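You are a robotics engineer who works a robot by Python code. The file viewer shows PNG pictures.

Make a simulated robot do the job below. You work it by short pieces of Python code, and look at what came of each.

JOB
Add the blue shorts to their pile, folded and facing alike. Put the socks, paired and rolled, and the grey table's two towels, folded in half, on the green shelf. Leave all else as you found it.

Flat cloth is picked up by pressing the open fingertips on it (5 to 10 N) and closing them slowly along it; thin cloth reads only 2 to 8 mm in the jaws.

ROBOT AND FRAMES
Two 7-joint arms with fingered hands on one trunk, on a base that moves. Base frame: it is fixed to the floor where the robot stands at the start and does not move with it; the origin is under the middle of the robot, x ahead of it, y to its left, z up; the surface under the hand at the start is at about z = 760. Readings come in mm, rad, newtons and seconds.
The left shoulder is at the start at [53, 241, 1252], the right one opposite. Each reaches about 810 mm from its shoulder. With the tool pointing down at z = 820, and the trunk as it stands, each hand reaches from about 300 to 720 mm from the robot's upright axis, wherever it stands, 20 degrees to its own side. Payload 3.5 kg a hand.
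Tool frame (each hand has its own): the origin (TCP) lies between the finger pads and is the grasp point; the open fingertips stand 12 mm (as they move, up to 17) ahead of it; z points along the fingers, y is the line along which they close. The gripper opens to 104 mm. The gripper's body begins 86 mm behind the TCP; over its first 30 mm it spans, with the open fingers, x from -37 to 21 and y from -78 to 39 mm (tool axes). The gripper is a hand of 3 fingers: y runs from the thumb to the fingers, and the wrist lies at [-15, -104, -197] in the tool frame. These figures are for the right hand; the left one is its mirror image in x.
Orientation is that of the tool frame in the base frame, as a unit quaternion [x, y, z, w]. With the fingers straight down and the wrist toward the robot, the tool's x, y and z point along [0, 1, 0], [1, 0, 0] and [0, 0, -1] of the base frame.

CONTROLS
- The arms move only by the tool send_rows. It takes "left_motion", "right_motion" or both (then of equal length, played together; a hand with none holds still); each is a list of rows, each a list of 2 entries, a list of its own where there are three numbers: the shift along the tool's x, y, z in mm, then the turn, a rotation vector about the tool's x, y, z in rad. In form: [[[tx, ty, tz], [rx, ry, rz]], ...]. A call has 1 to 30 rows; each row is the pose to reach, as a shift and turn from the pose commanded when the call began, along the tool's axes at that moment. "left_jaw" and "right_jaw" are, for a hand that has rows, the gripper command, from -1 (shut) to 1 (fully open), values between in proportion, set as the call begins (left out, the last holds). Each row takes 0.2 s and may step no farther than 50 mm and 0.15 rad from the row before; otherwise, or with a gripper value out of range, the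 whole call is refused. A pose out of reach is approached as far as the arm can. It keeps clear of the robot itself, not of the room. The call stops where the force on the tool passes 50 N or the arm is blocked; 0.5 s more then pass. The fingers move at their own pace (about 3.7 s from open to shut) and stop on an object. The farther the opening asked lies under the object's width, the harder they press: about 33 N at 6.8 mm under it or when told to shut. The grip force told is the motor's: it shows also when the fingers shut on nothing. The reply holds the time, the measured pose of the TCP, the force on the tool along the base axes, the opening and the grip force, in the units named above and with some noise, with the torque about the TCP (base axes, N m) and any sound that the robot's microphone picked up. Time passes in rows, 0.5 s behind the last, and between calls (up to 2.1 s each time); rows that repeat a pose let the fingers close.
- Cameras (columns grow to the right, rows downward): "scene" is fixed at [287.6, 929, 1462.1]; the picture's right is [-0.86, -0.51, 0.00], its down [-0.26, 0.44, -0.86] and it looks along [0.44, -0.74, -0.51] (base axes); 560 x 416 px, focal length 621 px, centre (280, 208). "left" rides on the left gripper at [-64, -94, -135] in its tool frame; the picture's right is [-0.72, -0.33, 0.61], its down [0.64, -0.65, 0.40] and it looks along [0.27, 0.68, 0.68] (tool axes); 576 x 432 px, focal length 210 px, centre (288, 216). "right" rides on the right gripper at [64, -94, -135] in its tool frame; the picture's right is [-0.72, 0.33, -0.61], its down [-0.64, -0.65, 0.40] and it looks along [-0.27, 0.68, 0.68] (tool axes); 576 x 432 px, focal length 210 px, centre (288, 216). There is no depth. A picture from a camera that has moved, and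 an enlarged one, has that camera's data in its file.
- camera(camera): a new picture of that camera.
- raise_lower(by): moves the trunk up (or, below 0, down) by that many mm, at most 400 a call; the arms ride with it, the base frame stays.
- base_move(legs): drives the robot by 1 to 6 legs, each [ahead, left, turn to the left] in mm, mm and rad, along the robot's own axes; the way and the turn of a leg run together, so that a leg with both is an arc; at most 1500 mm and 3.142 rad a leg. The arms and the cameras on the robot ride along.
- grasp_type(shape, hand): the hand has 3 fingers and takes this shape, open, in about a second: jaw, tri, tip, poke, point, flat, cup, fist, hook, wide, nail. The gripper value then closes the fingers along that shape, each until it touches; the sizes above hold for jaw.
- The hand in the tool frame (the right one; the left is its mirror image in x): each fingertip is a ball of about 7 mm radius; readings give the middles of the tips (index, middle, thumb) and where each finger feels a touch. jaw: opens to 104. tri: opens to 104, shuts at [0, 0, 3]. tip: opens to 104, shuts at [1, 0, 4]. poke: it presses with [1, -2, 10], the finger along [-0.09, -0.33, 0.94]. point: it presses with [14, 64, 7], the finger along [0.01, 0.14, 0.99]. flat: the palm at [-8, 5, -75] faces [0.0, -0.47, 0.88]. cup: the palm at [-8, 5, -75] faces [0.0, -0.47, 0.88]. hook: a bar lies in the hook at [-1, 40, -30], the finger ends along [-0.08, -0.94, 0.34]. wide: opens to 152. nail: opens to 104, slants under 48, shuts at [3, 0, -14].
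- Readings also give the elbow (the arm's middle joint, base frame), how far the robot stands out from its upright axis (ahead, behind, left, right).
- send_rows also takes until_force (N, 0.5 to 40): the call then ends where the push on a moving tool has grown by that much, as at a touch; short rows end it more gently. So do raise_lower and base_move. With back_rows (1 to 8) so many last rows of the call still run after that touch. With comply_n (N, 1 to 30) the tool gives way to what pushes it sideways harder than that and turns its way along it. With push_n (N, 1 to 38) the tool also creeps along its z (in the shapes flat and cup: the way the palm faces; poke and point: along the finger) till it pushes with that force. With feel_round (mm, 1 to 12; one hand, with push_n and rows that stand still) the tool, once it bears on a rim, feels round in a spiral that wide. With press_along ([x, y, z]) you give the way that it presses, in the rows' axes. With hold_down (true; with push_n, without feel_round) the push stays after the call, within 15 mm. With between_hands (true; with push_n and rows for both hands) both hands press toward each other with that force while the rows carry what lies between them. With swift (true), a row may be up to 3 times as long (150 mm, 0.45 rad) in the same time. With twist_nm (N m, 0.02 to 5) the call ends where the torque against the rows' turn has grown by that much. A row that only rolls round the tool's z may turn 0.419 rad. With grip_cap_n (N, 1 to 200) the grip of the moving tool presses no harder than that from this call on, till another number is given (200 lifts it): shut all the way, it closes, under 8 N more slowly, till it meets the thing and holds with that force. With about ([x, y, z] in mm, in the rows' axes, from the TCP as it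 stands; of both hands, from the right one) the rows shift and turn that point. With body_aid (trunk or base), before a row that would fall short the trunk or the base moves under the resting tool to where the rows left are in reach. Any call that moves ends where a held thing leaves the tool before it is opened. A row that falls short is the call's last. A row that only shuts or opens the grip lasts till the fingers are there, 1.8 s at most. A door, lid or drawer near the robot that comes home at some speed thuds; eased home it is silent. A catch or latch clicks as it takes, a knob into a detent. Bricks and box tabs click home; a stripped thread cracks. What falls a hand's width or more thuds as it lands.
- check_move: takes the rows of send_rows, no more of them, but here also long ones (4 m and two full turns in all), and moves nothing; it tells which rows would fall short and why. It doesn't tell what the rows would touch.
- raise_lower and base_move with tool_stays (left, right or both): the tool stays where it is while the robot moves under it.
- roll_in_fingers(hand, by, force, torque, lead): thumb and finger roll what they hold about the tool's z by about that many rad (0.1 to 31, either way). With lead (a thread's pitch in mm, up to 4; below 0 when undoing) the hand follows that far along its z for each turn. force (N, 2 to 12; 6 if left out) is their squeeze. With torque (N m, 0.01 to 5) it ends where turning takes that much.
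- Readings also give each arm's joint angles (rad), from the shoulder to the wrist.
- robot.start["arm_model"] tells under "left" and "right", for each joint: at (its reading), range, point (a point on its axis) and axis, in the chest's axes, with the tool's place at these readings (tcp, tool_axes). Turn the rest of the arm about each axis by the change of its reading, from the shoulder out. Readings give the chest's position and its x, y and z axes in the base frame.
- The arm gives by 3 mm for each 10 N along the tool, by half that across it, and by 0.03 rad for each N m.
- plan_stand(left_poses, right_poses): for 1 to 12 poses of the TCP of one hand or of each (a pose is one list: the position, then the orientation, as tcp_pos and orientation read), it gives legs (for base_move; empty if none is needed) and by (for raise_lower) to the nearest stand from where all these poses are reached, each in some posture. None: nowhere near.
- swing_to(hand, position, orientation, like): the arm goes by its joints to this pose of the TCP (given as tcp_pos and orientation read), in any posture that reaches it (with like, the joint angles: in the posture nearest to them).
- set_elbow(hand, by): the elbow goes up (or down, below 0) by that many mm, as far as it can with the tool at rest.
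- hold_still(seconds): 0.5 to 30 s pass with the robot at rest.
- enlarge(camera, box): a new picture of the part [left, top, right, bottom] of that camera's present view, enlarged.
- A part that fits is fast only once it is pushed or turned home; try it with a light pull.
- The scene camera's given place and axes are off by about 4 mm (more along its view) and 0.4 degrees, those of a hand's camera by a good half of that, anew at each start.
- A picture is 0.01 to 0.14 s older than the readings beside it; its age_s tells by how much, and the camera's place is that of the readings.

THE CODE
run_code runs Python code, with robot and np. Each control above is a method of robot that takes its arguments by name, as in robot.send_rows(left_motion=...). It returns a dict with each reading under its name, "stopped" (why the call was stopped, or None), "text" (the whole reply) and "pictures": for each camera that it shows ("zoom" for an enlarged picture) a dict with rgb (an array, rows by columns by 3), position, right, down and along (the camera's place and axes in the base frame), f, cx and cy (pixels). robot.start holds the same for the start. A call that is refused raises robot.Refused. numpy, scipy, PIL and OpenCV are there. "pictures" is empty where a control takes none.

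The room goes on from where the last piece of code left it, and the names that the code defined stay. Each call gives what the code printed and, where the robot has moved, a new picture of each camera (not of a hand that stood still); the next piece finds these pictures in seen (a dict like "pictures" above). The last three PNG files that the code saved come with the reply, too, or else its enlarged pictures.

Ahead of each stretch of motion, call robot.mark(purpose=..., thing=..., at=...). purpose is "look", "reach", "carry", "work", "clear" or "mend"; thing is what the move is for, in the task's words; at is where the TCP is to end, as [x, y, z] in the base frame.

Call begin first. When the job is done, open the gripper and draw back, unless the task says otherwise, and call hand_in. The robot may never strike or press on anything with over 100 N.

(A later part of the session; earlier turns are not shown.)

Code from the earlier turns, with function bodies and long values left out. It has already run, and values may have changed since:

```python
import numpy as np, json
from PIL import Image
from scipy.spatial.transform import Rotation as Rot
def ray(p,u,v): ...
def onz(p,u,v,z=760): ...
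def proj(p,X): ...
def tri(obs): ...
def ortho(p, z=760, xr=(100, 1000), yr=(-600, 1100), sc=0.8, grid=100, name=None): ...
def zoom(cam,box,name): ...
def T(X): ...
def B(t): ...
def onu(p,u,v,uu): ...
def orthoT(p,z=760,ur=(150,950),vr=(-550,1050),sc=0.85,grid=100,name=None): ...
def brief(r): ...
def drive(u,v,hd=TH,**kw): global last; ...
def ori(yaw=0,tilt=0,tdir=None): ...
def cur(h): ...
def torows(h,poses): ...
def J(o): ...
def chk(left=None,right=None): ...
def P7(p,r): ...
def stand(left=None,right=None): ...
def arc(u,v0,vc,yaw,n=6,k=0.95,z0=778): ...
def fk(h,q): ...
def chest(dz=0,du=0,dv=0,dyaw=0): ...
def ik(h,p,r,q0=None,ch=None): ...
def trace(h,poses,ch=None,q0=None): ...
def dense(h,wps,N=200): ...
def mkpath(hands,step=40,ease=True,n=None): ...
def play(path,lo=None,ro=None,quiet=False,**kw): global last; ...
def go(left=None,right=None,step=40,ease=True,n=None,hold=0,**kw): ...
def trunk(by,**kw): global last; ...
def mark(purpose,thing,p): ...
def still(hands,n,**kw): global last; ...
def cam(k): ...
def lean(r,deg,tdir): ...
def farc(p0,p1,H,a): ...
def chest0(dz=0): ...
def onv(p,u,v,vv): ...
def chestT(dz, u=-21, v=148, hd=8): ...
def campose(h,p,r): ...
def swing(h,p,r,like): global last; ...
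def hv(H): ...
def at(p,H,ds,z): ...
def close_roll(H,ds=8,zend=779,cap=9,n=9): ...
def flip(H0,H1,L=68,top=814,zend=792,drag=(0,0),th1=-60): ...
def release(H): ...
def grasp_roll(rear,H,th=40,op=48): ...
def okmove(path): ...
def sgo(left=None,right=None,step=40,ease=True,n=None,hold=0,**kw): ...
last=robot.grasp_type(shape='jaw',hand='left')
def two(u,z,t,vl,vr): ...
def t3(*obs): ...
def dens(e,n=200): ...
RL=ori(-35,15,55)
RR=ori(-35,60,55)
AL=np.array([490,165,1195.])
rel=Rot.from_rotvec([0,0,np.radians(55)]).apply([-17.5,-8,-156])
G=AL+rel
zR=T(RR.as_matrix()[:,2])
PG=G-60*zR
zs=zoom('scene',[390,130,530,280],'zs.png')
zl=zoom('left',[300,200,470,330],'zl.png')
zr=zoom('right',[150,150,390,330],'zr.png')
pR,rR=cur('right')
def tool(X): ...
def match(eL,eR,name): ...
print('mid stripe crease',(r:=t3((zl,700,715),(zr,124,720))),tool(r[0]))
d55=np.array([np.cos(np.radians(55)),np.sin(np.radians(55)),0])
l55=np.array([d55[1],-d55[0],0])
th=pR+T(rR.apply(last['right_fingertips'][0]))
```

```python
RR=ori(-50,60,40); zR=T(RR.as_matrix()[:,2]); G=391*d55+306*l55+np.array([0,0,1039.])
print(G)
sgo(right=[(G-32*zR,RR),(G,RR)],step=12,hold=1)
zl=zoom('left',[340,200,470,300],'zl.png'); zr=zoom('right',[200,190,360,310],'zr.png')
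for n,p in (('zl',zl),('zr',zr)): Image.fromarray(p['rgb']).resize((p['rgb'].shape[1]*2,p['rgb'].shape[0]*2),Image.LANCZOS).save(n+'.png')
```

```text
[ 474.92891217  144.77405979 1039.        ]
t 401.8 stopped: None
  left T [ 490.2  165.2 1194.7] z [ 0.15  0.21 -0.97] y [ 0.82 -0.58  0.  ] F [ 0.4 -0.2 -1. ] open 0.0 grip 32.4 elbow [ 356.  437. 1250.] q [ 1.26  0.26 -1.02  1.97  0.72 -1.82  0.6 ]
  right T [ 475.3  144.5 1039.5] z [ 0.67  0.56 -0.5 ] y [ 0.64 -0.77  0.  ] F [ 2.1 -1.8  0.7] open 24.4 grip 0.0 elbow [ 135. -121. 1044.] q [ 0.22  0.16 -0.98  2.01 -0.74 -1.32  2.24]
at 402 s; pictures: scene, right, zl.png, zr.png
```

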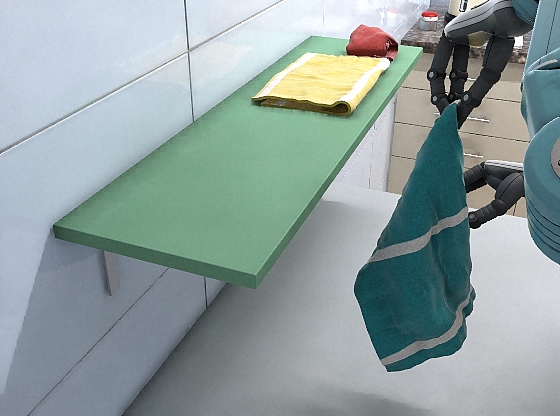

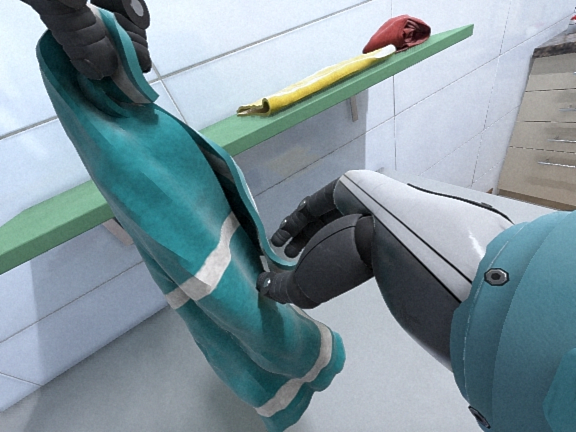

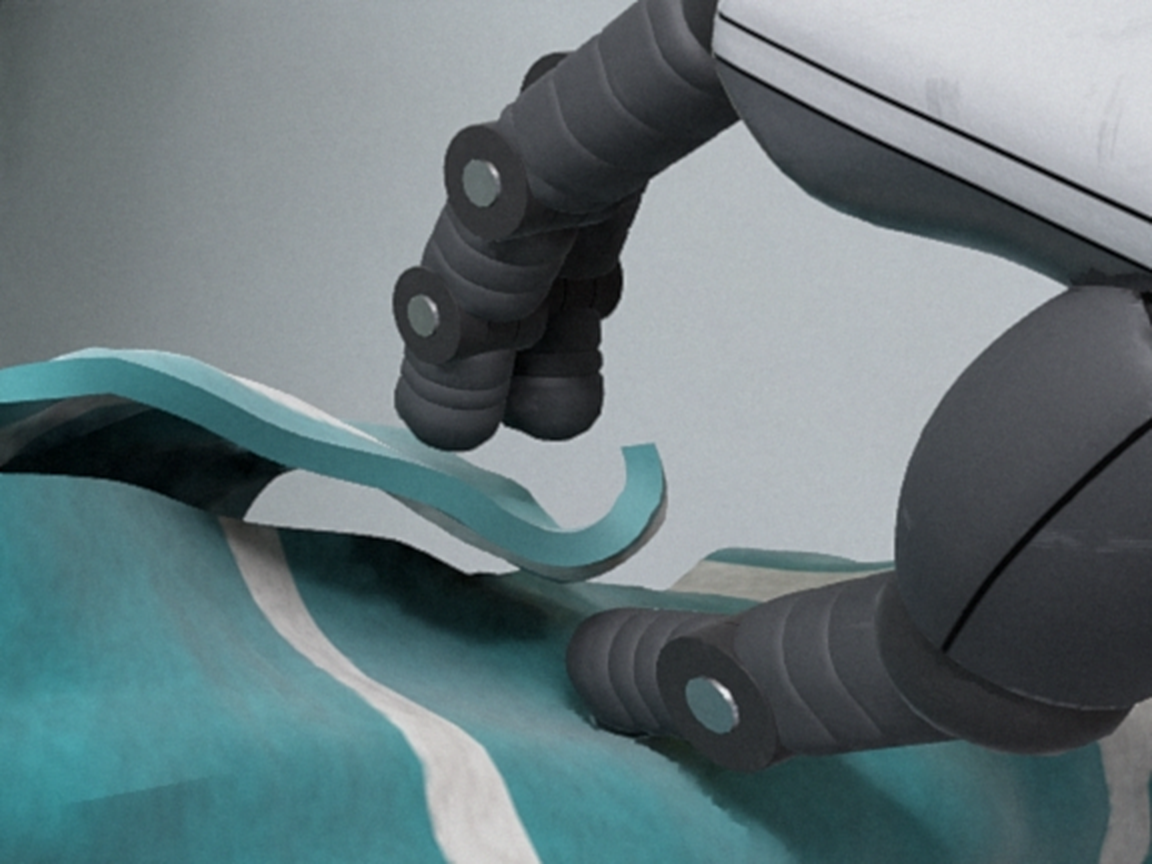

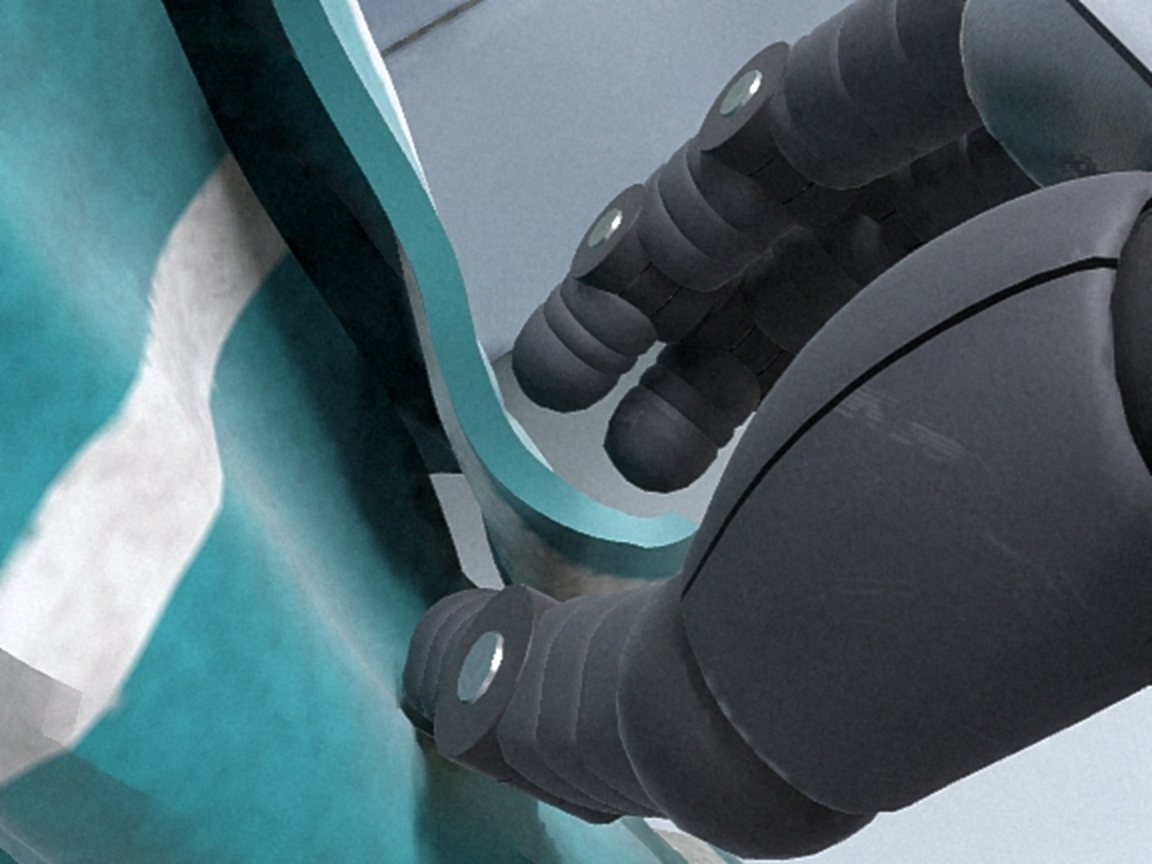

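```python
go(right=[(G+3*zR,RR)],n=2,hold=5,ro=0)
zl=zoom('left',[340,200,470,300],'zl.png'); zr=zoom('right',[200,190,360,310],'zr.png')
```

```text
t 403.4 stopped: None
  left T [ 490.3  165.3 1194.6] z [ 0.15  0.21 -0.97] y [ 0.82 -0.58  0.  ] F [ 0.2 -0.  -1.1] open 0.0 grip 33.2 elbow [ 356.  437. 1250.] q [ 1.26  0.26 -1.02  1.97  0.72 -1.82  0.6 ]
  right T [ 477.3  146.7 1037.1] z [ 0.67  0.56 -0.5 ] y [ 0.64 -0.77  0.  ] F [ 1.8 -2.4  1.3] open 0.0 grip 32.8 elbow [ 136. -119. 1044.] q [ 0.22  0.16 -0.98  2.   -0.74 -1.31  2.25]
at 404 s; pictures: scene, right, zl.png, zr.png
```

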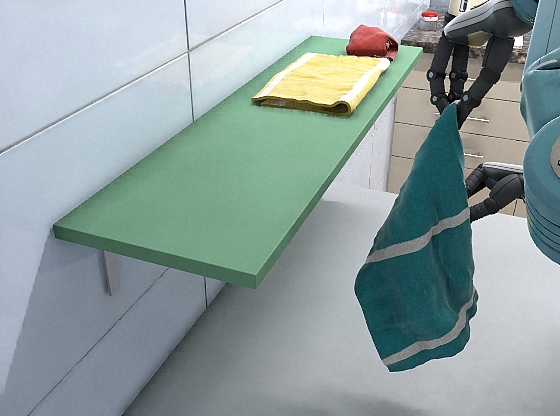

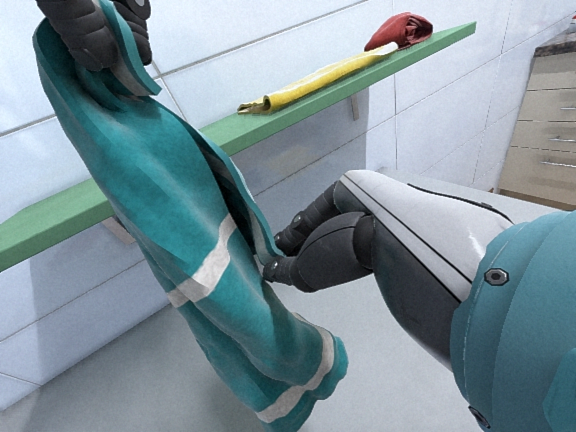

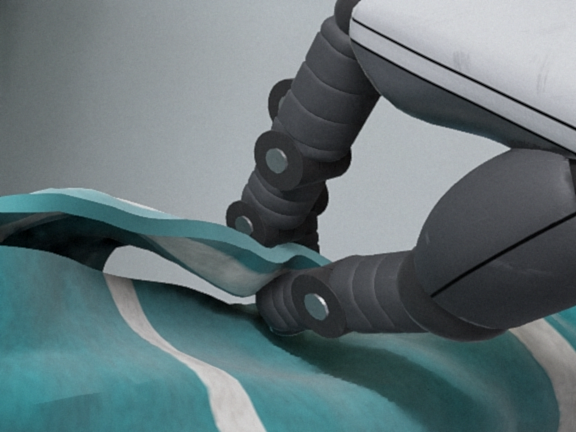

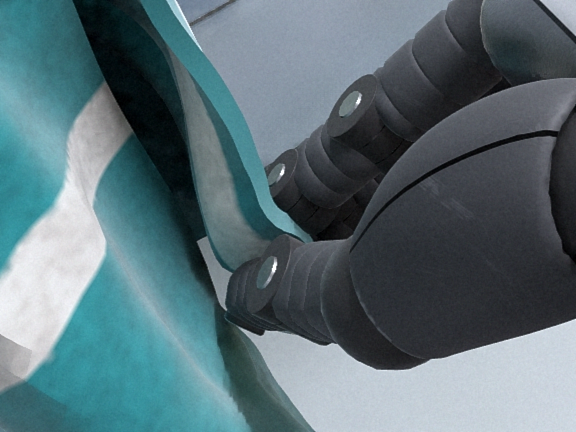

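```python
def arc(th,c,half):
    d=np.array([0,np.cos(np.radians(th)),np.sin(np.radians(th))])*half
    return np.array(c)+d,np.array(c)-d
a1,b1=arc(62,[478,153,1114],79); a2,b2=arc(30,[474,151,1112],79.5); a3,b3=arc(0,[470,150,1110],80)
L=[(a1,ori(-50,12,40)),(a2,ori(-72,6,18)),(a3,ori(-90,0,0))]
Rr=[(b1,ori(-30,50,60)),(b2,ori(-5,30,85)),(b3,ori(15,12,105))]
trace('left',L); trace('right',Rr)
mark('work','teal towel',a3)
sgo(left=L,right=Rr,step=18,hold=3)
zs=zoom('scene',[340,110,560,400],'zs.png')
```

```text
left [ 478.  190. 1184.] err 0.0 q [ 1.18  0.42 -0.92  2.06  0.89 -1.65  0.35] elb [ 337.  485. 1233.] wr [ 391.  253. 1380.]
  left [ 474.  220. 1152.] err 0.0 q [ 1.04  0.54 -0.79  1.96  1.22 -1.48 -0.17] elb [ 308.  523. 1208.] wr [ 436.  317. 1350.]
  left [ 470.  230. 1110.] err 0.0 q [ 0.98  0.51 -0.78  1.74  1.44 -1.52 -0.6 ] elb [ 304.  515. 1194.] wr [ 485.  334. 1307.]
  right [ 478.  116. 1044.] err 0.0 q [ 0.39  0.45 -0.94  2.17 -0.18 -1.23  1.95] elb [ 179. -207. 1079.] wr [ 307.   29. 1159.]
  right [ 474.   82. 1072.] err 0.0 q [ 0.71  0.63 -0.92  2.19  0.49 -1.31  1.43] elb [ 240. -257. 1147.] wr [ 360.  -20. 1236.]
  right [ 470.   70. 1110.] err 0.0 q [ 0.97  0.62 -0.97  2.15  0.77 -1.47  1.02] elb [ 286. -252. 1196.] wr [ 384.  -11. 1300.]
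t 410.1 stopped: None
  left T [ 469.1  229.6 1110.2] z [-0. -0. -1.] y [ 0. -1.  0.] F [ 0.1 -2.  -0.2] open 0.0 grip 32.3 elbow [ 305.  522. 1202.] q [ 1.01  0.54 -0.83  1.74  1.48 -1.48 -0.6 ]
  right T [ 469.9   70.4 1110.3] z [-0.06  0.2  -0.98] y [ 0.97  0.26 -0.01] F [ 1.3  1.  -0.2] open 0.0 grip 33.0 elbow [ 287. -251. 1198.] q [ 0.99  0.62 -0.98  2.14  0.78 -1.48  1.03]
at 410 s; pictures: scene, right, left, zs.png
```

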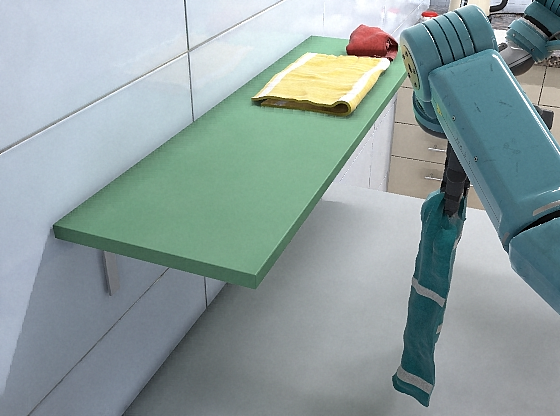

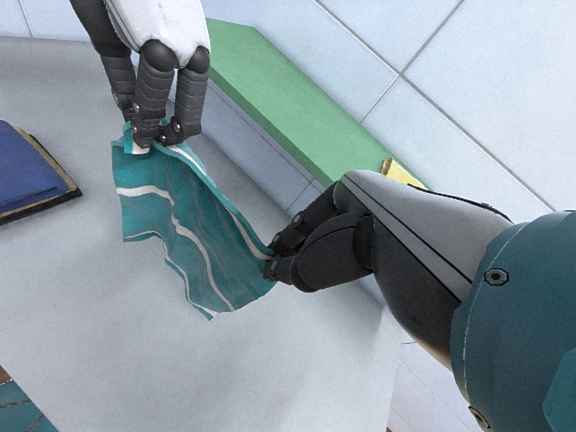

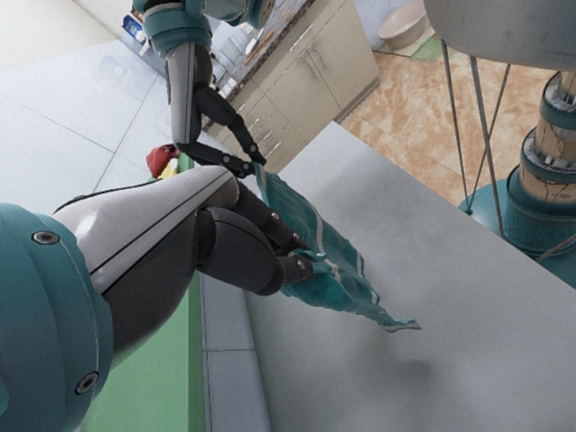

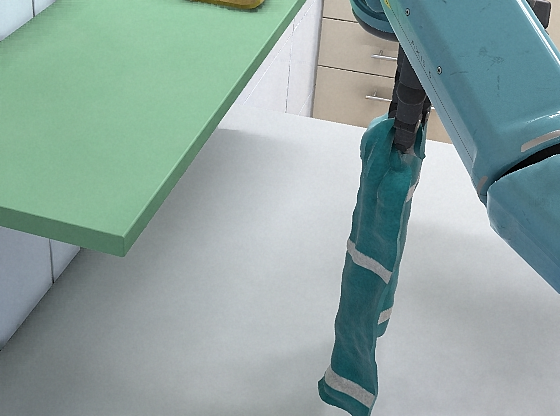

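```python
zl=zoom('left',[230,150,450,350],'zl.png'); zr=zoom('right',[80,100,320,340],'zr.png')
for n,p in (('zl',zl),('zr',zr)): Image.fromarray(p['rgb']).resize((p['rgb'].shape[1]*2,p['rgb'].shape[0]*2),Image.LANCZOS).save(n+'.png')
```

```text
at 411 s; pictures: zl.png, zr.png
```

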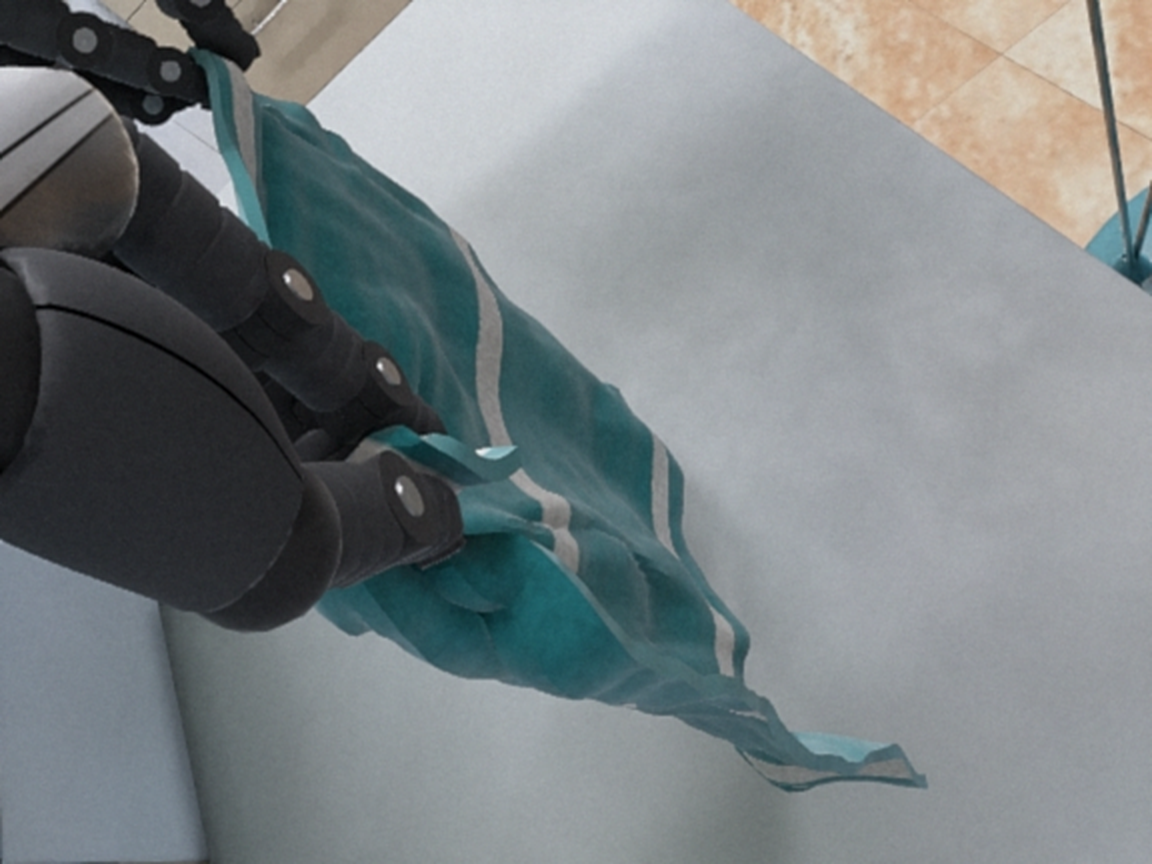

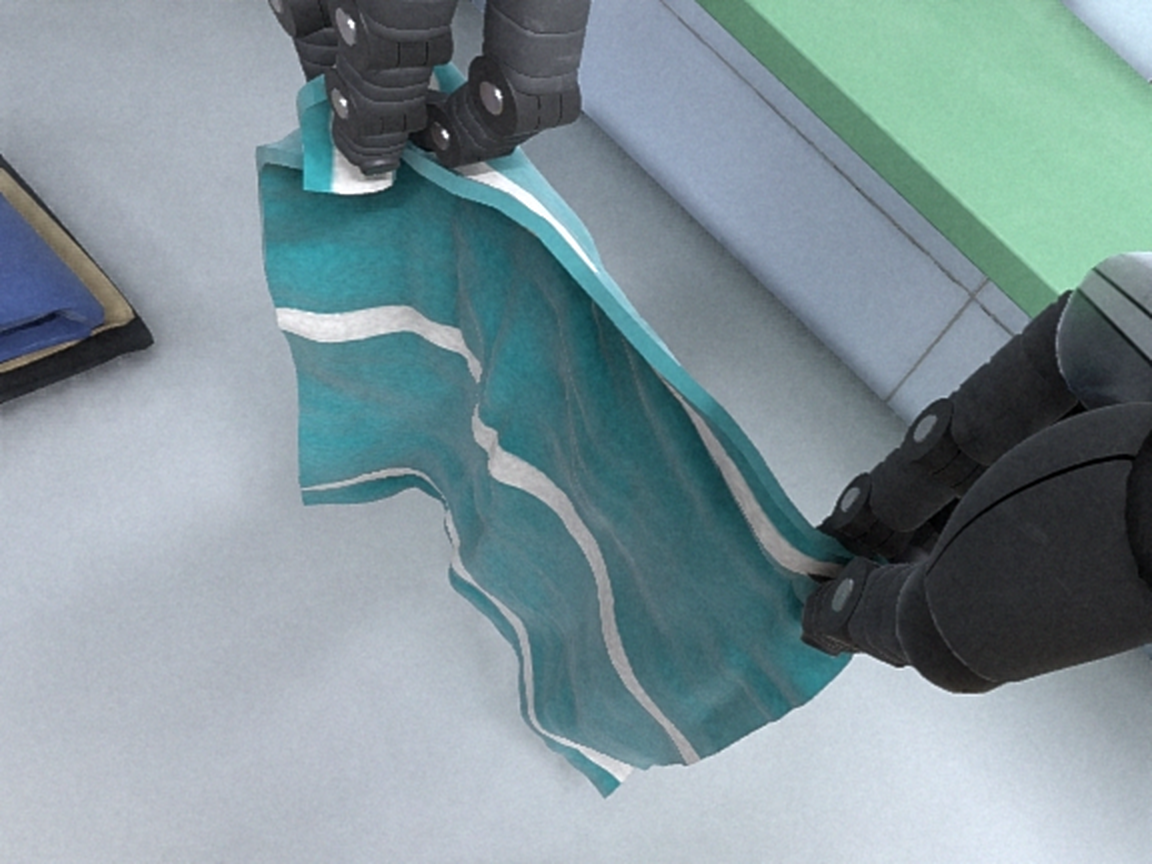

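```python
print('D',t3((zr,303,503),(zl,927,787)))
print('C',t3((zr,606,798),(zl,683,472)))
print('mid R',t3((zr,692,762),(zl,455,235)))
print('A tip',t3((zr,315,190),(zl,495,452)))
print('bottom',t3((zr,420,488),(zl,790,792)))
def path_away(u0,u1,vc=150):
    out={'left':[],'right':[]}
    for s_,z,t in ((0,1075,-15),(0.1,1040,-15),(0.35,975,-12),(0.65,885,-6),(0.9,810,0),(1,780,0)):
        u=u0+(u1-u0)*s_
        out['left'].append((np.array([u,vc+80,z]),ori(-90,t,0)))
        out['right'].append((np.array([u,vc-80,z]),lean(ori(25,12,105),t,0)))
    return out
for dz,ub in ((86,31),(0,-20),(-50,-40),(-100,-60)):
    print('dz',dz,'ub',ub)
    P=path_away(310,610); ch=chestT(dz,ub,145)
    for h in P: trace(h,[P[h][i] for i in (0,2,5)],ch,np.array(last[h+'_joint angles']))
```

```text
D (array([456.5, 285.4, 823.1]), [2.1, 2.1])
C (array([487.8,  69.1, 668.5]), [3.5, 3.5])
mid R (array([460.2,  60.3, 965.9]), [2.8, 2.8])
A tip (array([ 453. ,  230.4, 1089.5]), [2.1, 2.1])
bottom (array([503.1, 265. , 813.1]), [1.4, 1.4])
dz 86 ub 31
  left [ 310  230 1075] err 0.0 q [ 0.77  0.7  -0.86  2.18  1.54 -1.43 -0.27] elb [ 245.  564. 1169.] wr [ 376.  334. 1262.]
  left [415. 230. 975.] err 0.0 q [ 0.78  0.54 -0.94  1.63  1.46 -1.34 -0.72] elb [ 263.  521. 1149.] wr [ 471.  334. 1165.]
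  left [610 230 780] err 69.5 q [ 0.98 -0.   -1.08  0.2   1.72 -0.91 -1.79] elb [ 319.  359. 1170.] wr [ 550.  335. 1013.]
  right [ 310   70 1075] err 5.5 q [ 0.82  0.76 -1.03  2.49  0.91 -1.5   1.15] elb [ 244. -285. 1180.] wr [ 289.  -25. 1274.]
  right [415.  70. 975.] err 0.0 q [ 0.75  0.7  -1.12  2.02  0.79 -1.14  0.84] elb [ 239. -269. 1158.] wr [ 378.  -27. 1173.]
  right [610  70 780] err 14.6 q [ 0.89 -0.03 -1.11  0.2   1.72 -0.38 -0.74] elb [ 302.  -60. 1149.] wr [518. -27. 974.]
dz 0 ub -20
  left [ 310  230 1075] err 0.0 q [ 1.05  0.62 -0.78  2.07  1.72 -1.58 -0.19] elb [ 255.  545. 1122.] wr [ 376.  334. 1262.]
  left [415. 230. 975.] err 0.0 q [ 1.02  0.5  -0.89  1.58  1.57 -1.49 -0.64] elb [ 264.  512. 1101.] wr [ 471.  334. 1165.]
  left [610 230 780] err 59.3 q [ 1.17  0.   -1.14  0.2   1.76 -1.03 -1.69] elb [ 305.  360. 1121.] wr [ 557.  336. 1000.]
  right [ 310   70 1075] err 0.0 q [ 1.09  0.67 -0.85  2.42  1.21 -1.67  1.16] elb [ 253. -266. 1132.] wr [ 283.  -27. 1275.]
  right [415.  70. 975.] err 0.0 q [ 0.96  0.65 -0.98  2.01  0.98 -1.34  0.8 ] elb [ 238. -258. 1100.] wr [ 378.  -27. 1173.]
  right [610  70 780] err 0.1 q [ 1.01  0.04 -0.89  0.42  1.19 -0.59 -0.36] elb [ 285.  -85. 1084.] wr [532. -27. 966.]
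dz -50 ub -40
  left [ 310  230 1075] err 0.0 q [ 1.22  0.58 -0.74  2.02  1.82 -1.64 -0.12] elb [ 270.  536. 1098.] wr [ 376.  334. 1262.]
  left [415. 230. 975.] err 0.0 q [ 1.16  0.5  -0.87  1.59  1.63 -1.56 -0.57] elb [ 273.  510. 1074.] wr [ 471.  334. 1165.]
  left [610 230 780] err 46.6 q [ 1.3   0.   -1.13  0.2   1.75 -1.12 -1.63] elb [ 310.  360. 1093.] wr [570. 336. 992.]
  right [ 310   70 1075] err 0.0 q [ 1.27  0.61 -0.77  2.36  1.36 -1.76  1.2 ] elb [ 270. -253. 1110.] wr [ 283.  -27. 1275.]
  right [415.  70. 975.] err 0.0 q [ 1.1   0.63 -0.93  2.02  1.08 -1.45  0.82] elb [ 250. -254. 1070.] wr [ 378.  -27. 1173.]
  right [610  70 780] err 0.0 q [ 1.08  0.18 -1.    0.75  1.08 -0.7  -0.03] elb [ 280. -127. 1037.] wr [532. -27. 966.]
dz -100 ub -60
  left [ 310  230 1075] err 0.0 q [ 1.4   0.54 -0.71  1.95  1.9  -1.7  -0.06] elb [ 282.  525. 1079.] wr [ 376.  334. 1262.]
  left [415. 230. 975.] err 0.0 q [ 1.31  0.48 -0.84  1.57  1.69 -1.63 -0.51] elb [ 282.  506. 1049.] wr [ 471.  334. 1165.]
  left [610 230 780] err 37.3 q [ 1.42  0.   -1.18  0.2   1.79 -1.2  -1.58] elb [ 312.  360. 1065.] wr [580. 336. 987.]
  right [ 310   70 1075] err 0.0 q [ 1.45  0.56 -0.72  2.27  1.48 -1.83  1.22] elb [ 283. -239. 1093.] wr [ 283.  -27. 1275.]
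  right [415.  70. 975.] err 0.0 q [ 1.26  0.6  -0.88  2.    1.17 -1.54  0.84] elb [ 263. -247. 1044.] wr [ 378.  -27. 1173.]
  right [610  70 780] err 0.0 q [ 1.17  0.25 -1.02  0.91  1.05 -0.81  0.1 ] elb [ 281. -146. 1001.] wr [532. -27. 966.]
at 411 s; pictures: none, as the robot has not moved
```

```python
print(T(onz(zr,303,399,820)).round())
go(left=[(np.array([470,250,1110.]),ori(-80))],right=[(np.array([470,52,1110.]),ori(15,12,105))],n=8,ease=False,until_force=3.5)
print(np.linalg.norm(cur('left')[0]-cur('right')[0]))
zr=zoom('right',[60,80,320,340],'zr.png')
P=path_away(340,650); ch=chestT(-45,31,145)
for h in P: trace(h,[P[h][i] for i in (0,2)]+[(P[h][5][0],ori(-45) if h=='left' else P[h][5][1])],ch,np.array(last[h+'_joint angles']))
```

```text
[460.  71. 820.]
t 412.2 stopped: stopped in row 4 (left hand): the force on the tool changed by as much as was asked; the commanded pose now lies on the row's line, as far along as the tool got
  left T [ 469.  232. 1111.] z [-0.01 -0.01 -1.  ] y [ 0.03 -1.    0.01] F [-0.2 -2.4 -0.5] open 0.0 grip 33.2 elbow [ 303.  525. 1201.] q [ 1.    0.56 -0.82  1.76  1.47 -1.47 -0.56]
  right T [ 470.4   67.6 1110.1] z [-0.06  0.2  -0.98] y [ 0.97  0.25 -0.01] F [ 0.7  2.2 -0.4] open 0.0 grip 33.0 elbow [ 285. -254. 1199.] q [ 0.98  0.62 -0.98  2.14  0.78 -1.47  1.02]
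164.4082114737582
  left [ 340  230 1075] err 0.0 q [ 1.18  0.63 -0.74  2.19  1.82 -1.59 -0.01] elb [ 329.  548. 1098.] wr [ 406.  334. 1262.]
  left [448. 230. 975.] err 0.0 q [ 1.09  0.57 -0.87  1.77  1.62 -1.52 -0.48] elb [ 327.  529. 1069.] wr [ 504.  334. 1165.]
  left [650 230 780] err 0.0 q [ 1.03  0.25 -1.02  0.92  1.06 -0.81 -0.34] elb [ 341.  436. 1034.] wr [587. 315. 977.]
  right [ 340   70 1075] err 3.1 q [ 1.28  0.63 -0.8   2.49  1.39 -1.75  1.33] elb [ 339. -257. 1120.] wr [ 317.  -26. 1276.]
  right [448.  70. 975.] err 0.0 q [ 1.09  0.69 -0.98  2.17  1.06 -1.43  0.93] elb [ 309. -269. 1076.] wr [ 411.  -27. 1173.]
  right [650  70 780] err 0.0 q [ 1.02  0.31 -1.11  1.    1.   -0.69  0.19] elb [ 336. -162. 1031.] wr [572. -27. 966.]
at 412 s; pictures: scene, zr.png
```

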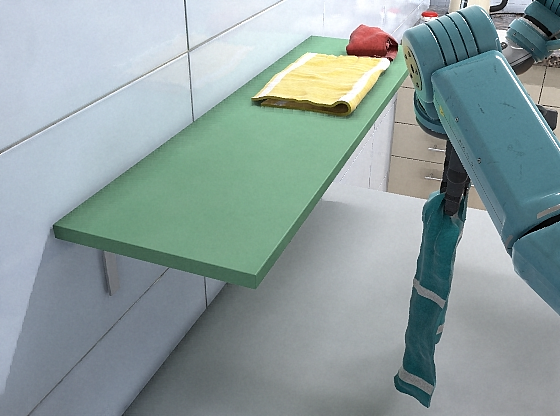

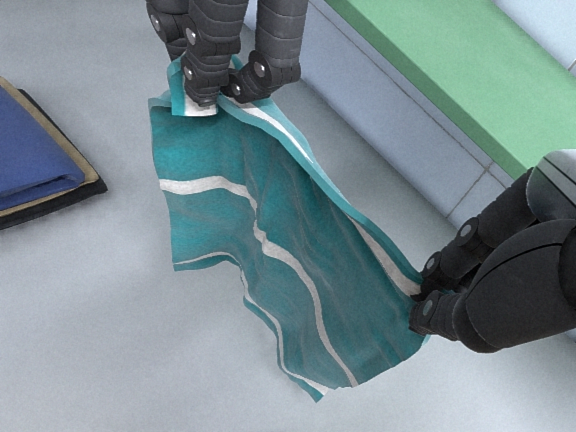

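```python
trunk(-115,tool_stays='both')
S=[(400,1095,-10,-88,79),(352,1072,-18,-88,79),(362,1050,-18,-85,79),(395,1018,-16,-80,78.5),(455,965,-12,-70,77.5),(545,885,-6,-58,76.5),(620,815,0,-48,75.5),(655,783,0,-45,75)]
L=[(np.array([u,150+h,z],float),ori(y,t,0)) for u,z,t,y,h in S]
Rr=[(np.array([u,150-h,z],float),lean(ori(22,12,105),t,0)) for u,z,t,y,h in S]
trace('left',L); trace('right',Rr)
```

```text
t 415.4 stopped: None
  left T [ 468.6  231.9 1112. ] z [-0.01 -0.01 -1.  ] y [ 0.03 -1.    0.01] F [-0. -3.  0.] open 0.0 grip 33.2 elbow [ 354.  519. 1138.] q [ 1.28  0.53 -0.72  1.84  1.62 -1.65 -0.34]
  right T [ 469.8   67.4 1110.9] z [-0.06  0.2  -0.98] y [ 0.97  0.26 -0.01] F [ 1.3  2.  -0.3] open 0.0 grip 33.3 elbow [ 346. -238. 1138.] q [ 1.29  0.55 -0.82  2.21  1.04 -1.76  1.11]
  chest [  74.  145. 1226.] [ 0.985  0.132 -0.112] [-319.0, 435.0]
  left [ 400.  229. 1095.] err 0.0 q [ 1.2   0.57 -0.72  2.01  1.72 -1.65 -0.15] elb [ 340.  532. 1120.] wr [ 446.  334. 1287.]
  left [ 352.  229. 1072.] err 0.0 q [ 1.1   0.61 -0.73  2.12  1.78 -1.61 -0.04] elb [ 323.  542. 1099.] wr [ 424.  334. 1256.]
  left [ 362.  229. 1050.] err 0.0 q [ 1.06  0.63 -0.76  2.11  1.71 -1.59 -0.06] elb [ 316.  545. 1091.] wr [ 429.  334. 1236.]
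  left [ 395.  228. 1018.] err 0.0 q [ 1.02  0.63 -0.8   2.03  1.59 -1.54 -0.1 ] elb [ 311.  544. 1083.] wr [ 446.  334. 1209.]
  left [455. 228. 965.] err 0.0 q [ 0.99  0.6  -0.86  1.88  1.37 -1.42 -0.13] elb [ 309.  536. 1070.] wr [ 475.  331. 1162.]
  left [545. 226. 885.] err 0.0 q [ 0.95  0.49 -0.93  1.55  1.13 -1.19 -0.2 ] elb [ 314.  506. 1052.] wr [ 523.  323. 1086.]
  left [620. 226. 815.] err 0.0 q [ 0.95  0.33 -0.96  1.16  0.98 -0.91 -0.27] elb [ 324.  459. 1039.] wr [ 561.  313. 1012.]
  left [655. 225. 783.] err 0.0 q [ 1.01  0.17 -0.94  0.78  1.05 -0.79 -0.45] elb [ 341.  413. 1048.] wr [592. 310. 980.]
  right [ 400.   71. 1095.] err 0.0 q [ 1.22  0.58 -0.77  2.34  1.23 -1.79  1.17] elb [ 337. -244. 1125.] wr [ 353.  -21. 1293.]
  right [ 352.   71. 1072.] err 0.0 q [ 1.16  0.59 -0.78  2.43  1.32 -1.81  1.3 ] elb [ 329. -247. 1110.] wr [ 333.  -21. 1275.]
  right [ 362.   71. 1050.] err 0.0 q [ 1.1   0.61 -0.82  2.41  1.24 -1.76  1.24] elb [ 319. -252. 1097.] wr [ 343.  -21. 1253.]
  right [ 395.   72. 1018.] err 0.0 q [ 1.04  0.63 -0.87  2.31  1.12 -1.65  1.1 ] elb [ 307. -257. 1084.] wr [ 369.  -21. 1220.]
  right [455.  72. 965.] err 0.0 q [ 0.97  0.63 -0.94  2.11  0.95 -1.46  0.91] elb [ 298. -255. 1068.] wr [ 415.  -20. 1165.]
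  right [545.  74. 885.] err 0.0 q [ 0.93  0.53 -1.02  1.71  0.82 -1.14  0.66] elb [ 301. -228. 1049.] wr [ 484.  -19. 1080.]
  right [620.  74. 815.] err 0.0 q [ 0.94  0.37 -1.06  1.25  0.8  -0.81  0.43] elb [ 315. -182. 1038.] wr [ 539.  -18. 1002.]
  right [655.  75. 783.] err 0.0 q [ 0.99  0.22 -1.05  0.87  0.95 -0.68  0.17] elb [ 332. -137. 1043.] wr [574. -17. 970.]
at 416 s; pictures: scene
```

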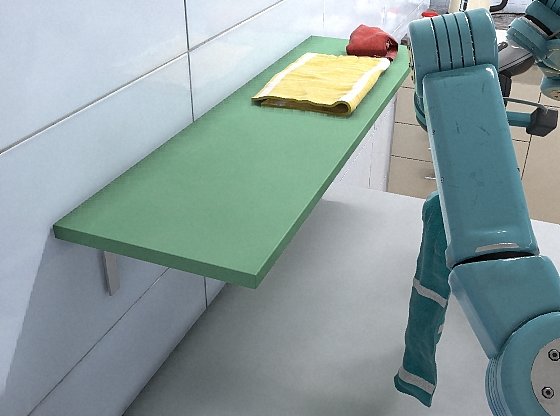

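```python
S=[(405,1098,-10,-87,80),(354,1074,-18,-87,80),(360,1051,-18,-85,79.5),(400,1028,-15,-80,79),(465,982,-10,-70,78),(555,900,-3,-58,77),(630,822,2,-48,76),(672,783,2,-45,75.5)]
L=[(np.array([u,150+h,z],float),ori(y,t,0)) for u,z,t,y,h in S]
Rr=[(np.array([u,150-h,z],float),lean(ori(22,12,105),t,0)) for u,z,t,y,h in S]
mark('work','teal towel',L[-1][0])
sgo(left=L,right=Rr,step=22)
zs=zoom('scene',[250,230,560,416],'zs.png')
```

```text
t 422.7 stopped: None
  left T [672.4 227.6 781.5] z [ 0.03 -0.   -1.  ] y [ 0.71 -0.71  0.02] F [-0.4 -2.1  1. ] open 0.0 grip 33.0 elbow [ 347.  395. 1055.] q [ 1.03  0.11 -0.87  0.64  1.06 -0.76 -0.58]
  right T [673.1  74.8 783.4] z [-0.02  0.2  -0.98] y [0.93 0.37 0.06] F [1.2 0.9 0.3] open 0.0 grip 32.8 elbow [ 343. -127. 1054.] q [ 1.05  0.18 -1.12  0.76  1.06 -0.59  0.1 ]
at 423 s; pictures: scene, right, left, zs.png
```

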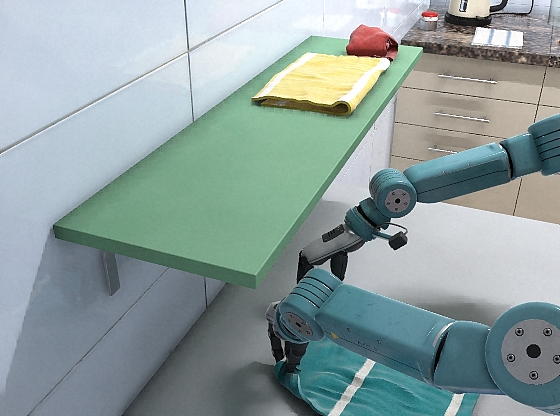

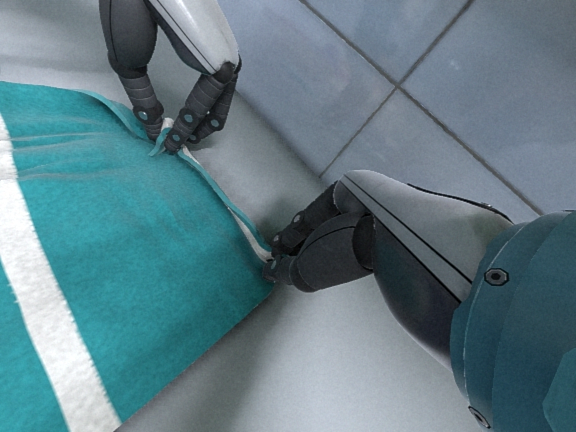

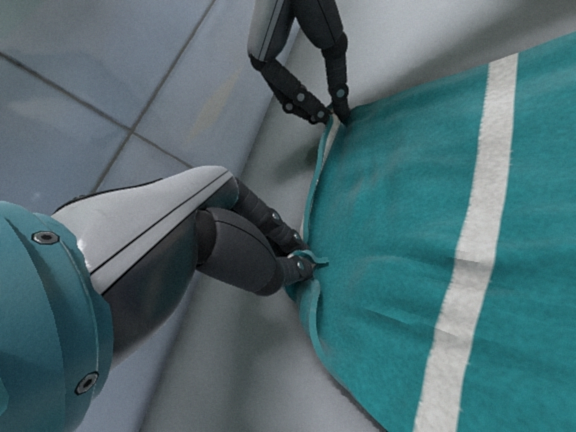

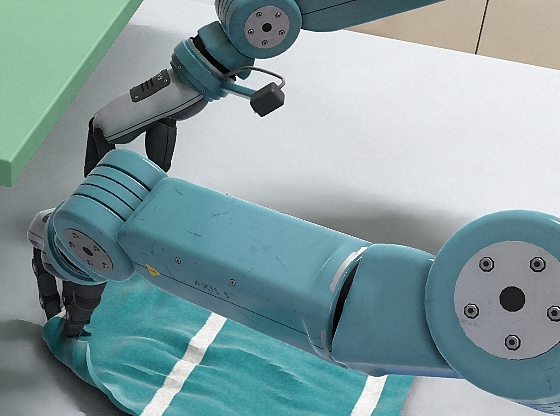

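```python
mark('clear','teal towel',[520,265,890])
pl_,rl_=cur('left'); pr_,rr_=cur('right')
sgo(left=[(pl_+[0,3,4],rl_)],right=[(pr_+[0,0,3],rr_)],n=5,lo=36,ro=30)
sgo(left=[(np.array([670,236,815.]),ori(-45)),(np.array([615,252,852.]),ori(-28)),(np.array([520,268,895.]),ori(-6))],
    right=[(np.array([668,72,815.]),ori(20,10,105)),(np.array([615,72,852.]),ori(14,6,100)),(np.array([520,72,895.]),ori(6))],step=25,lo=46,ro=46)
```

```text
t 425.1 stopped: None
  left T [672.5 230.2 785.9] z [ 0.03 -0.   -1.  ] y [ 0.71 -0.71  0.02] F [ 0.2 -0.2 -0.1] open 37.6 grip 0.0 elbow [ 347.  401. 1054.] q [ 1.03  0.13 -0.87  0.68  1.06 -0.77 -0.56]
  right T [673.1  74.2 785.9] z [-0.02  0.2  -0.98] y [0.93 0.37 0.06] F [ 1.3 -0.1  0.1] open 31.4 grip 0.2 elbow [ 342. -129. 1054.] q [ 1.05  0.19 -1.12  0.77  1.05 -0.6   0.11]
t 427.8 stopped: None
  left T [519.  267.9 895.3] z [ 0.  0. -1.] y [ 0.99 -0.1   0.  ] F [-0.1 -0.4 -0.3] open 44.6 grip 0.1 elbow [ 266.  512. 1006.] q [ 0.71  0.51 -0.85  2.02  0.32 -1.55  0.85]
  right T [520.4  72.7 894.3] z [ 0.  0. -1.] y [0.99 0.11 0.  ] F [ 1.1 -0.2 -0.7] open 45.2 grip 0.1 elbow [ 316. -211. 1052.] q [ 1.    0.48 -1.22  1.93  0.41 -1.5   1.13]
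at 428 s; pictures: scene, right, left
```

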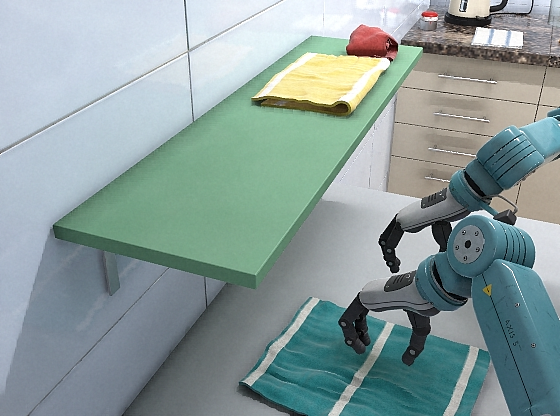

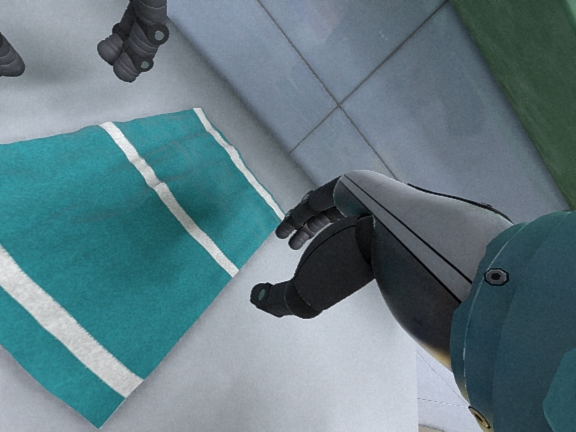

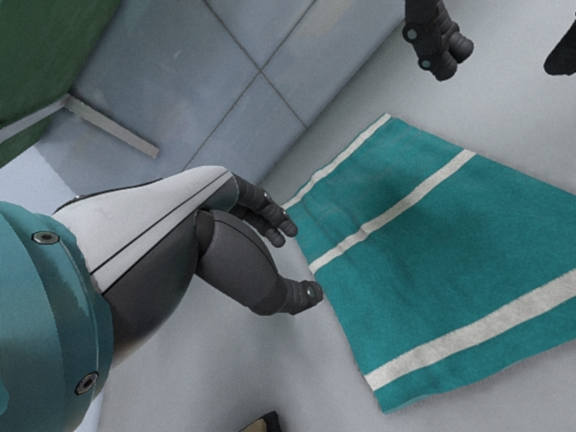

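```python
pl,pr,ps=cam('left'),cam('right'),cam('scene')
a=orthoT(pl,764,(340,760),(20,330),1.7,50); b=orthoT(pr,764,(340,760),(20,330),1.7,50); c=orthoT(ps,764,(340,760),(20,330),1.7,50)
im=Image.new('RGB',(a.width*3,a.height)); im.paste(a,(0,0)); im.paste(b,(a.width,0)); im.paste(c,(2*a.width,0)); im.save('o.png')
for n,p,px in (('far R',pl,(386,112)),('near L',pl,(385,415)),('far L',pr,(193,108)),('near R',pr,(99,429)),('midL',pl,(312,268)),('midR',pr,(235,272)),('midR',pl,(470,153)),('midL',pr,(106,124))):
    print(n,T(onz(p,*px,764)).round(1))
```

```text
far R [701.2  50.5 764. ]
near L [413.  323.4 764. ]
far L [714.1 295.7 764. ]
near R [380.4  77.4 764. ]
midL [581.9 306.7 764. ]
midR [547.9  66.1 764. ]
midR [550.2  66.2 764. ]
midL [578.7 307.9 764. ]
at 428 s; pictures: o.png
```

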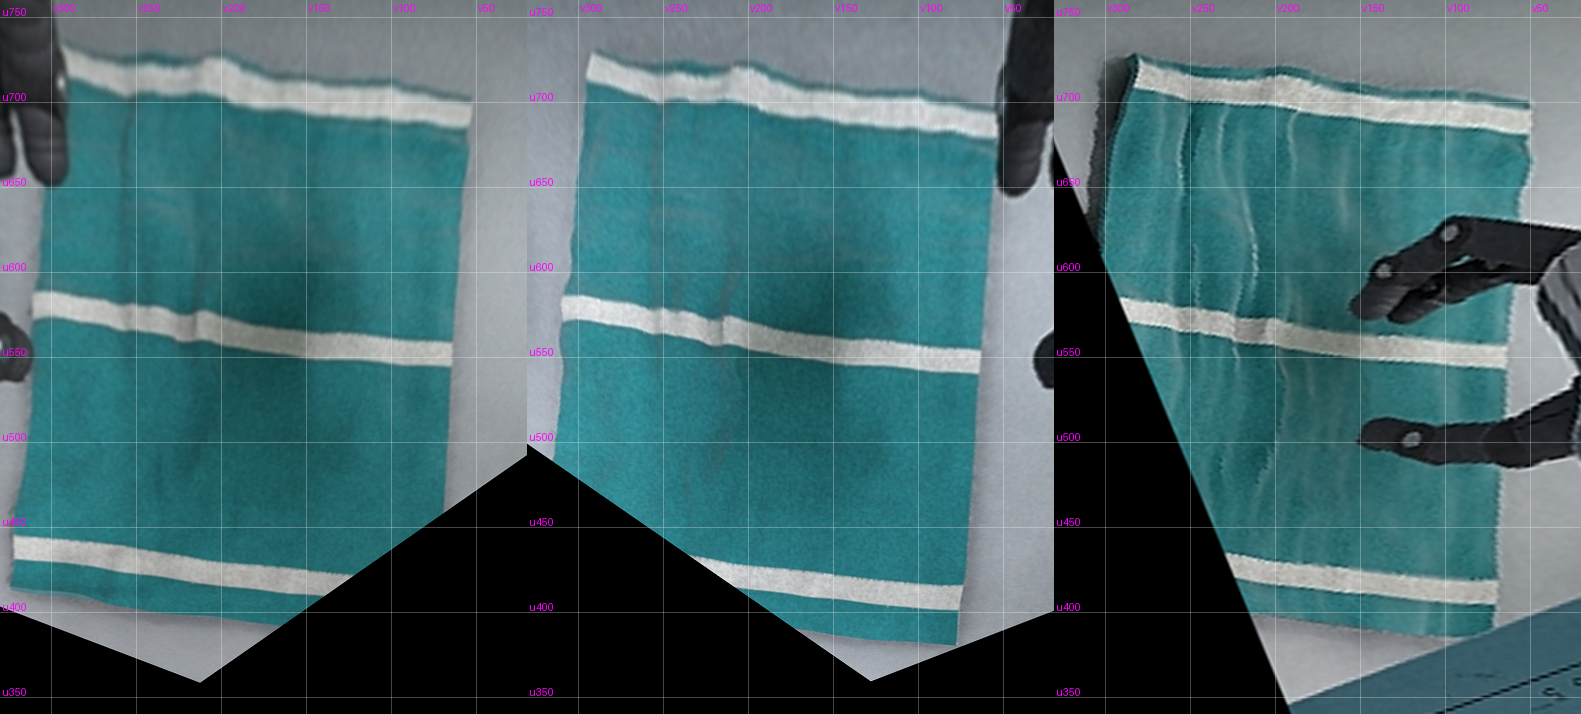

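```python
PL=np.array([575.4,285.5,782.]); PR=np.array([550.6,84.3,782.]); R6=ori(-6)
mark('reach','teal towel',PL)
sgo(left=[(PL+[-8,-2,35],R6),(PL,R6)],right=[(PR+[-5,-2,35],R6),(PR,R6)],step=30)
still(['left','right'],6,push_n=7)
still(['left','right'],10,push_n=7,left_jaw=-1,right_jaw=-1)
```

```text
t 429.5 stopped: None
  left T [575.5 285.  781.5] z [ 0.    0.01 -1.  ] y [ 0.99 -0.1   0.  ] F [ 0.3 -0.3  0. ] open 44.6 grip 0.2 elbow [261. 492. 993.] q [ 0.67  0.44 -0.9   1.55  0.26 -1.11  0.77]
  right T [550.3  83.9 783.3] z [-0. -0. -1.] y [ 0.99 -0.11 -0.  ] F [0.9 0.4 0.7] open 45.2 grip 0.0 elbow [ 303. -158. 1014.] q [ 0.88  0.3  -1.28  1.51  0.18 -1.33  1.32]
t 431.2 stopped: None
  left T [576.1 284.  774.1] z [ 0. -0. -1.] y [ 0.99 -0.11  0.  ] F [-1.   0.8  8.7] open 44.9 grip 0.1 elbow [261. 490. 991.] q [ 0.67  0.43 -0.9   1.52  0.26 -1.08  0.76]
  right T [550.5  83.8 773.6] z [ 0. -0. -1.] y [ 0.99 -0.11  0.  ] F [0.7 0.1 5.9] open 46.2 grip 0.0 elbow [ 301. -155. 1011.] q [ 0.86  0.29 -1.29  1.48  0.17 -1.3   1.32]
t 436.0 stopped: None
  left T [576.6 283.9 774.1] z [ 0. -0. -1.] y [ 0.99 -0.11  0.  ] F [0.6 0.1 7. ] open 0.0 grip 33.1 elbow [261. 490. 991.] q [ 0.67  0.43 -0.9   1.51  0.26 -1.08  0.76]
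  right T [550.6  84.3 774. ] z [ 0. -0. -1.] y [ 0.99 -0.11  0.  ] F [-1.   1.   7.8] open 0.0 grip 32.8 elbow [ 301. -155. 1011.] q [ 0.86  0.29 -1.28  1.48  0.17 -1.3   1.32]
at 436 s; pictures: scene, right, left
```

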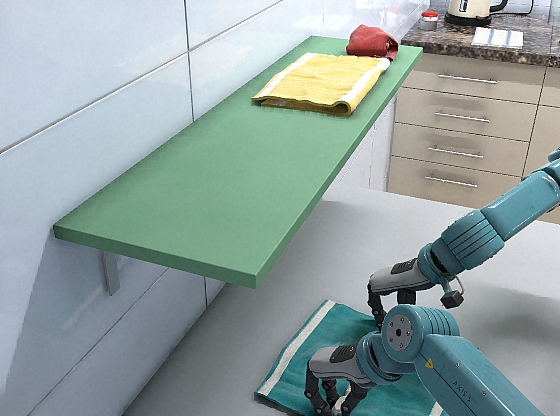

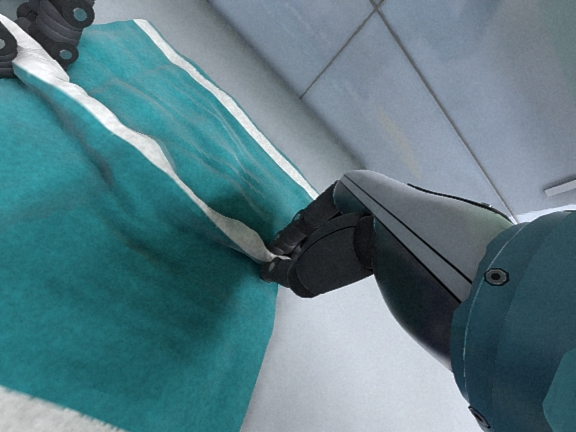

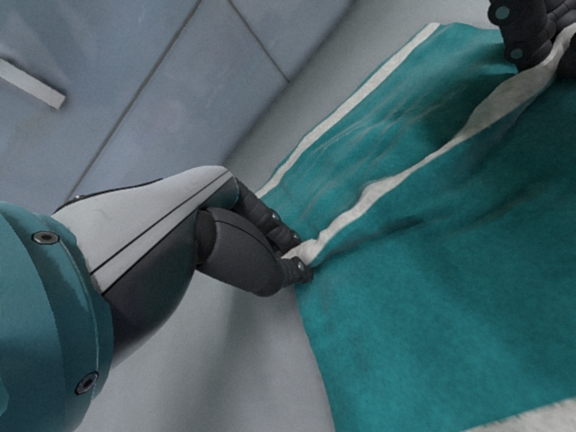

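```python
mark('carry','teal towel',[665,291,1134])
vl,vr=291,89
sgo(left=[(np.array([570,285,835.]),ori(-5)),(np.array([535,289,945.]),ori(0,6))],right=[(np.array([549,84,835.]),ori(-5)),(np.array([535,87,945.]),ori(0,6))],step=30)
trunk(115)
zs=zoom('scene',[340,170,520,400],'zs.png')
```

```text
t 438.3 stopped: None
  left T [534.1 289.2 940.8] z [ 0.1   0.   -0.99] y [0.99 0.   0.1 ] F [-0.3 -1.1 -0.8] open 0.0 grip 33.1 elbow [ 272.  520. 1016.] q [ 0.74  0.53 -0.8   2.1   0.27 -1.63  0.92]
  right T [535.   86.8 941.2] z [ 0.1  -0.   -0.99] y [0.99 0.   0.1 ] F [ 0.8 -0.4 -0.3] open 0.0 grip 33.3 elbow [ 330. -186. 1057.] q [ 1.04  0.39 -1.18  1.96  0.31 -1.66  1.21]
t 440.4 stopped: None
  left T [ 534.6  289.6 1054.1] z [ 0.1   0.   -0.99] y [0.99 0.   0.1 ] F [ 0.2 -0.3 -0.7] open 0.0 grip 33.3 elbow [ 234.  467. 1096.] q [ 0.55  0.33 -0.56  2.    0.13 -1.62  0.64]
  right T [ 535.4   87.7 1054.7] z [ 0.1   0.   -0.99] y [0.99 0.   0.1 ] F [1.7 0.5 0. ] open 0.0 grip 33.0 elbow [ 266. -129. 1111.] q [ 0.7   0.18 -0.8   1.86  0.05 -1.66  0.81]
  chest [  51.  145. 1340.] [ 0.99   0.133 -0.046] [-434.0, 320.0]
at 441 s; pictures: scene, right, left, zs.png
```

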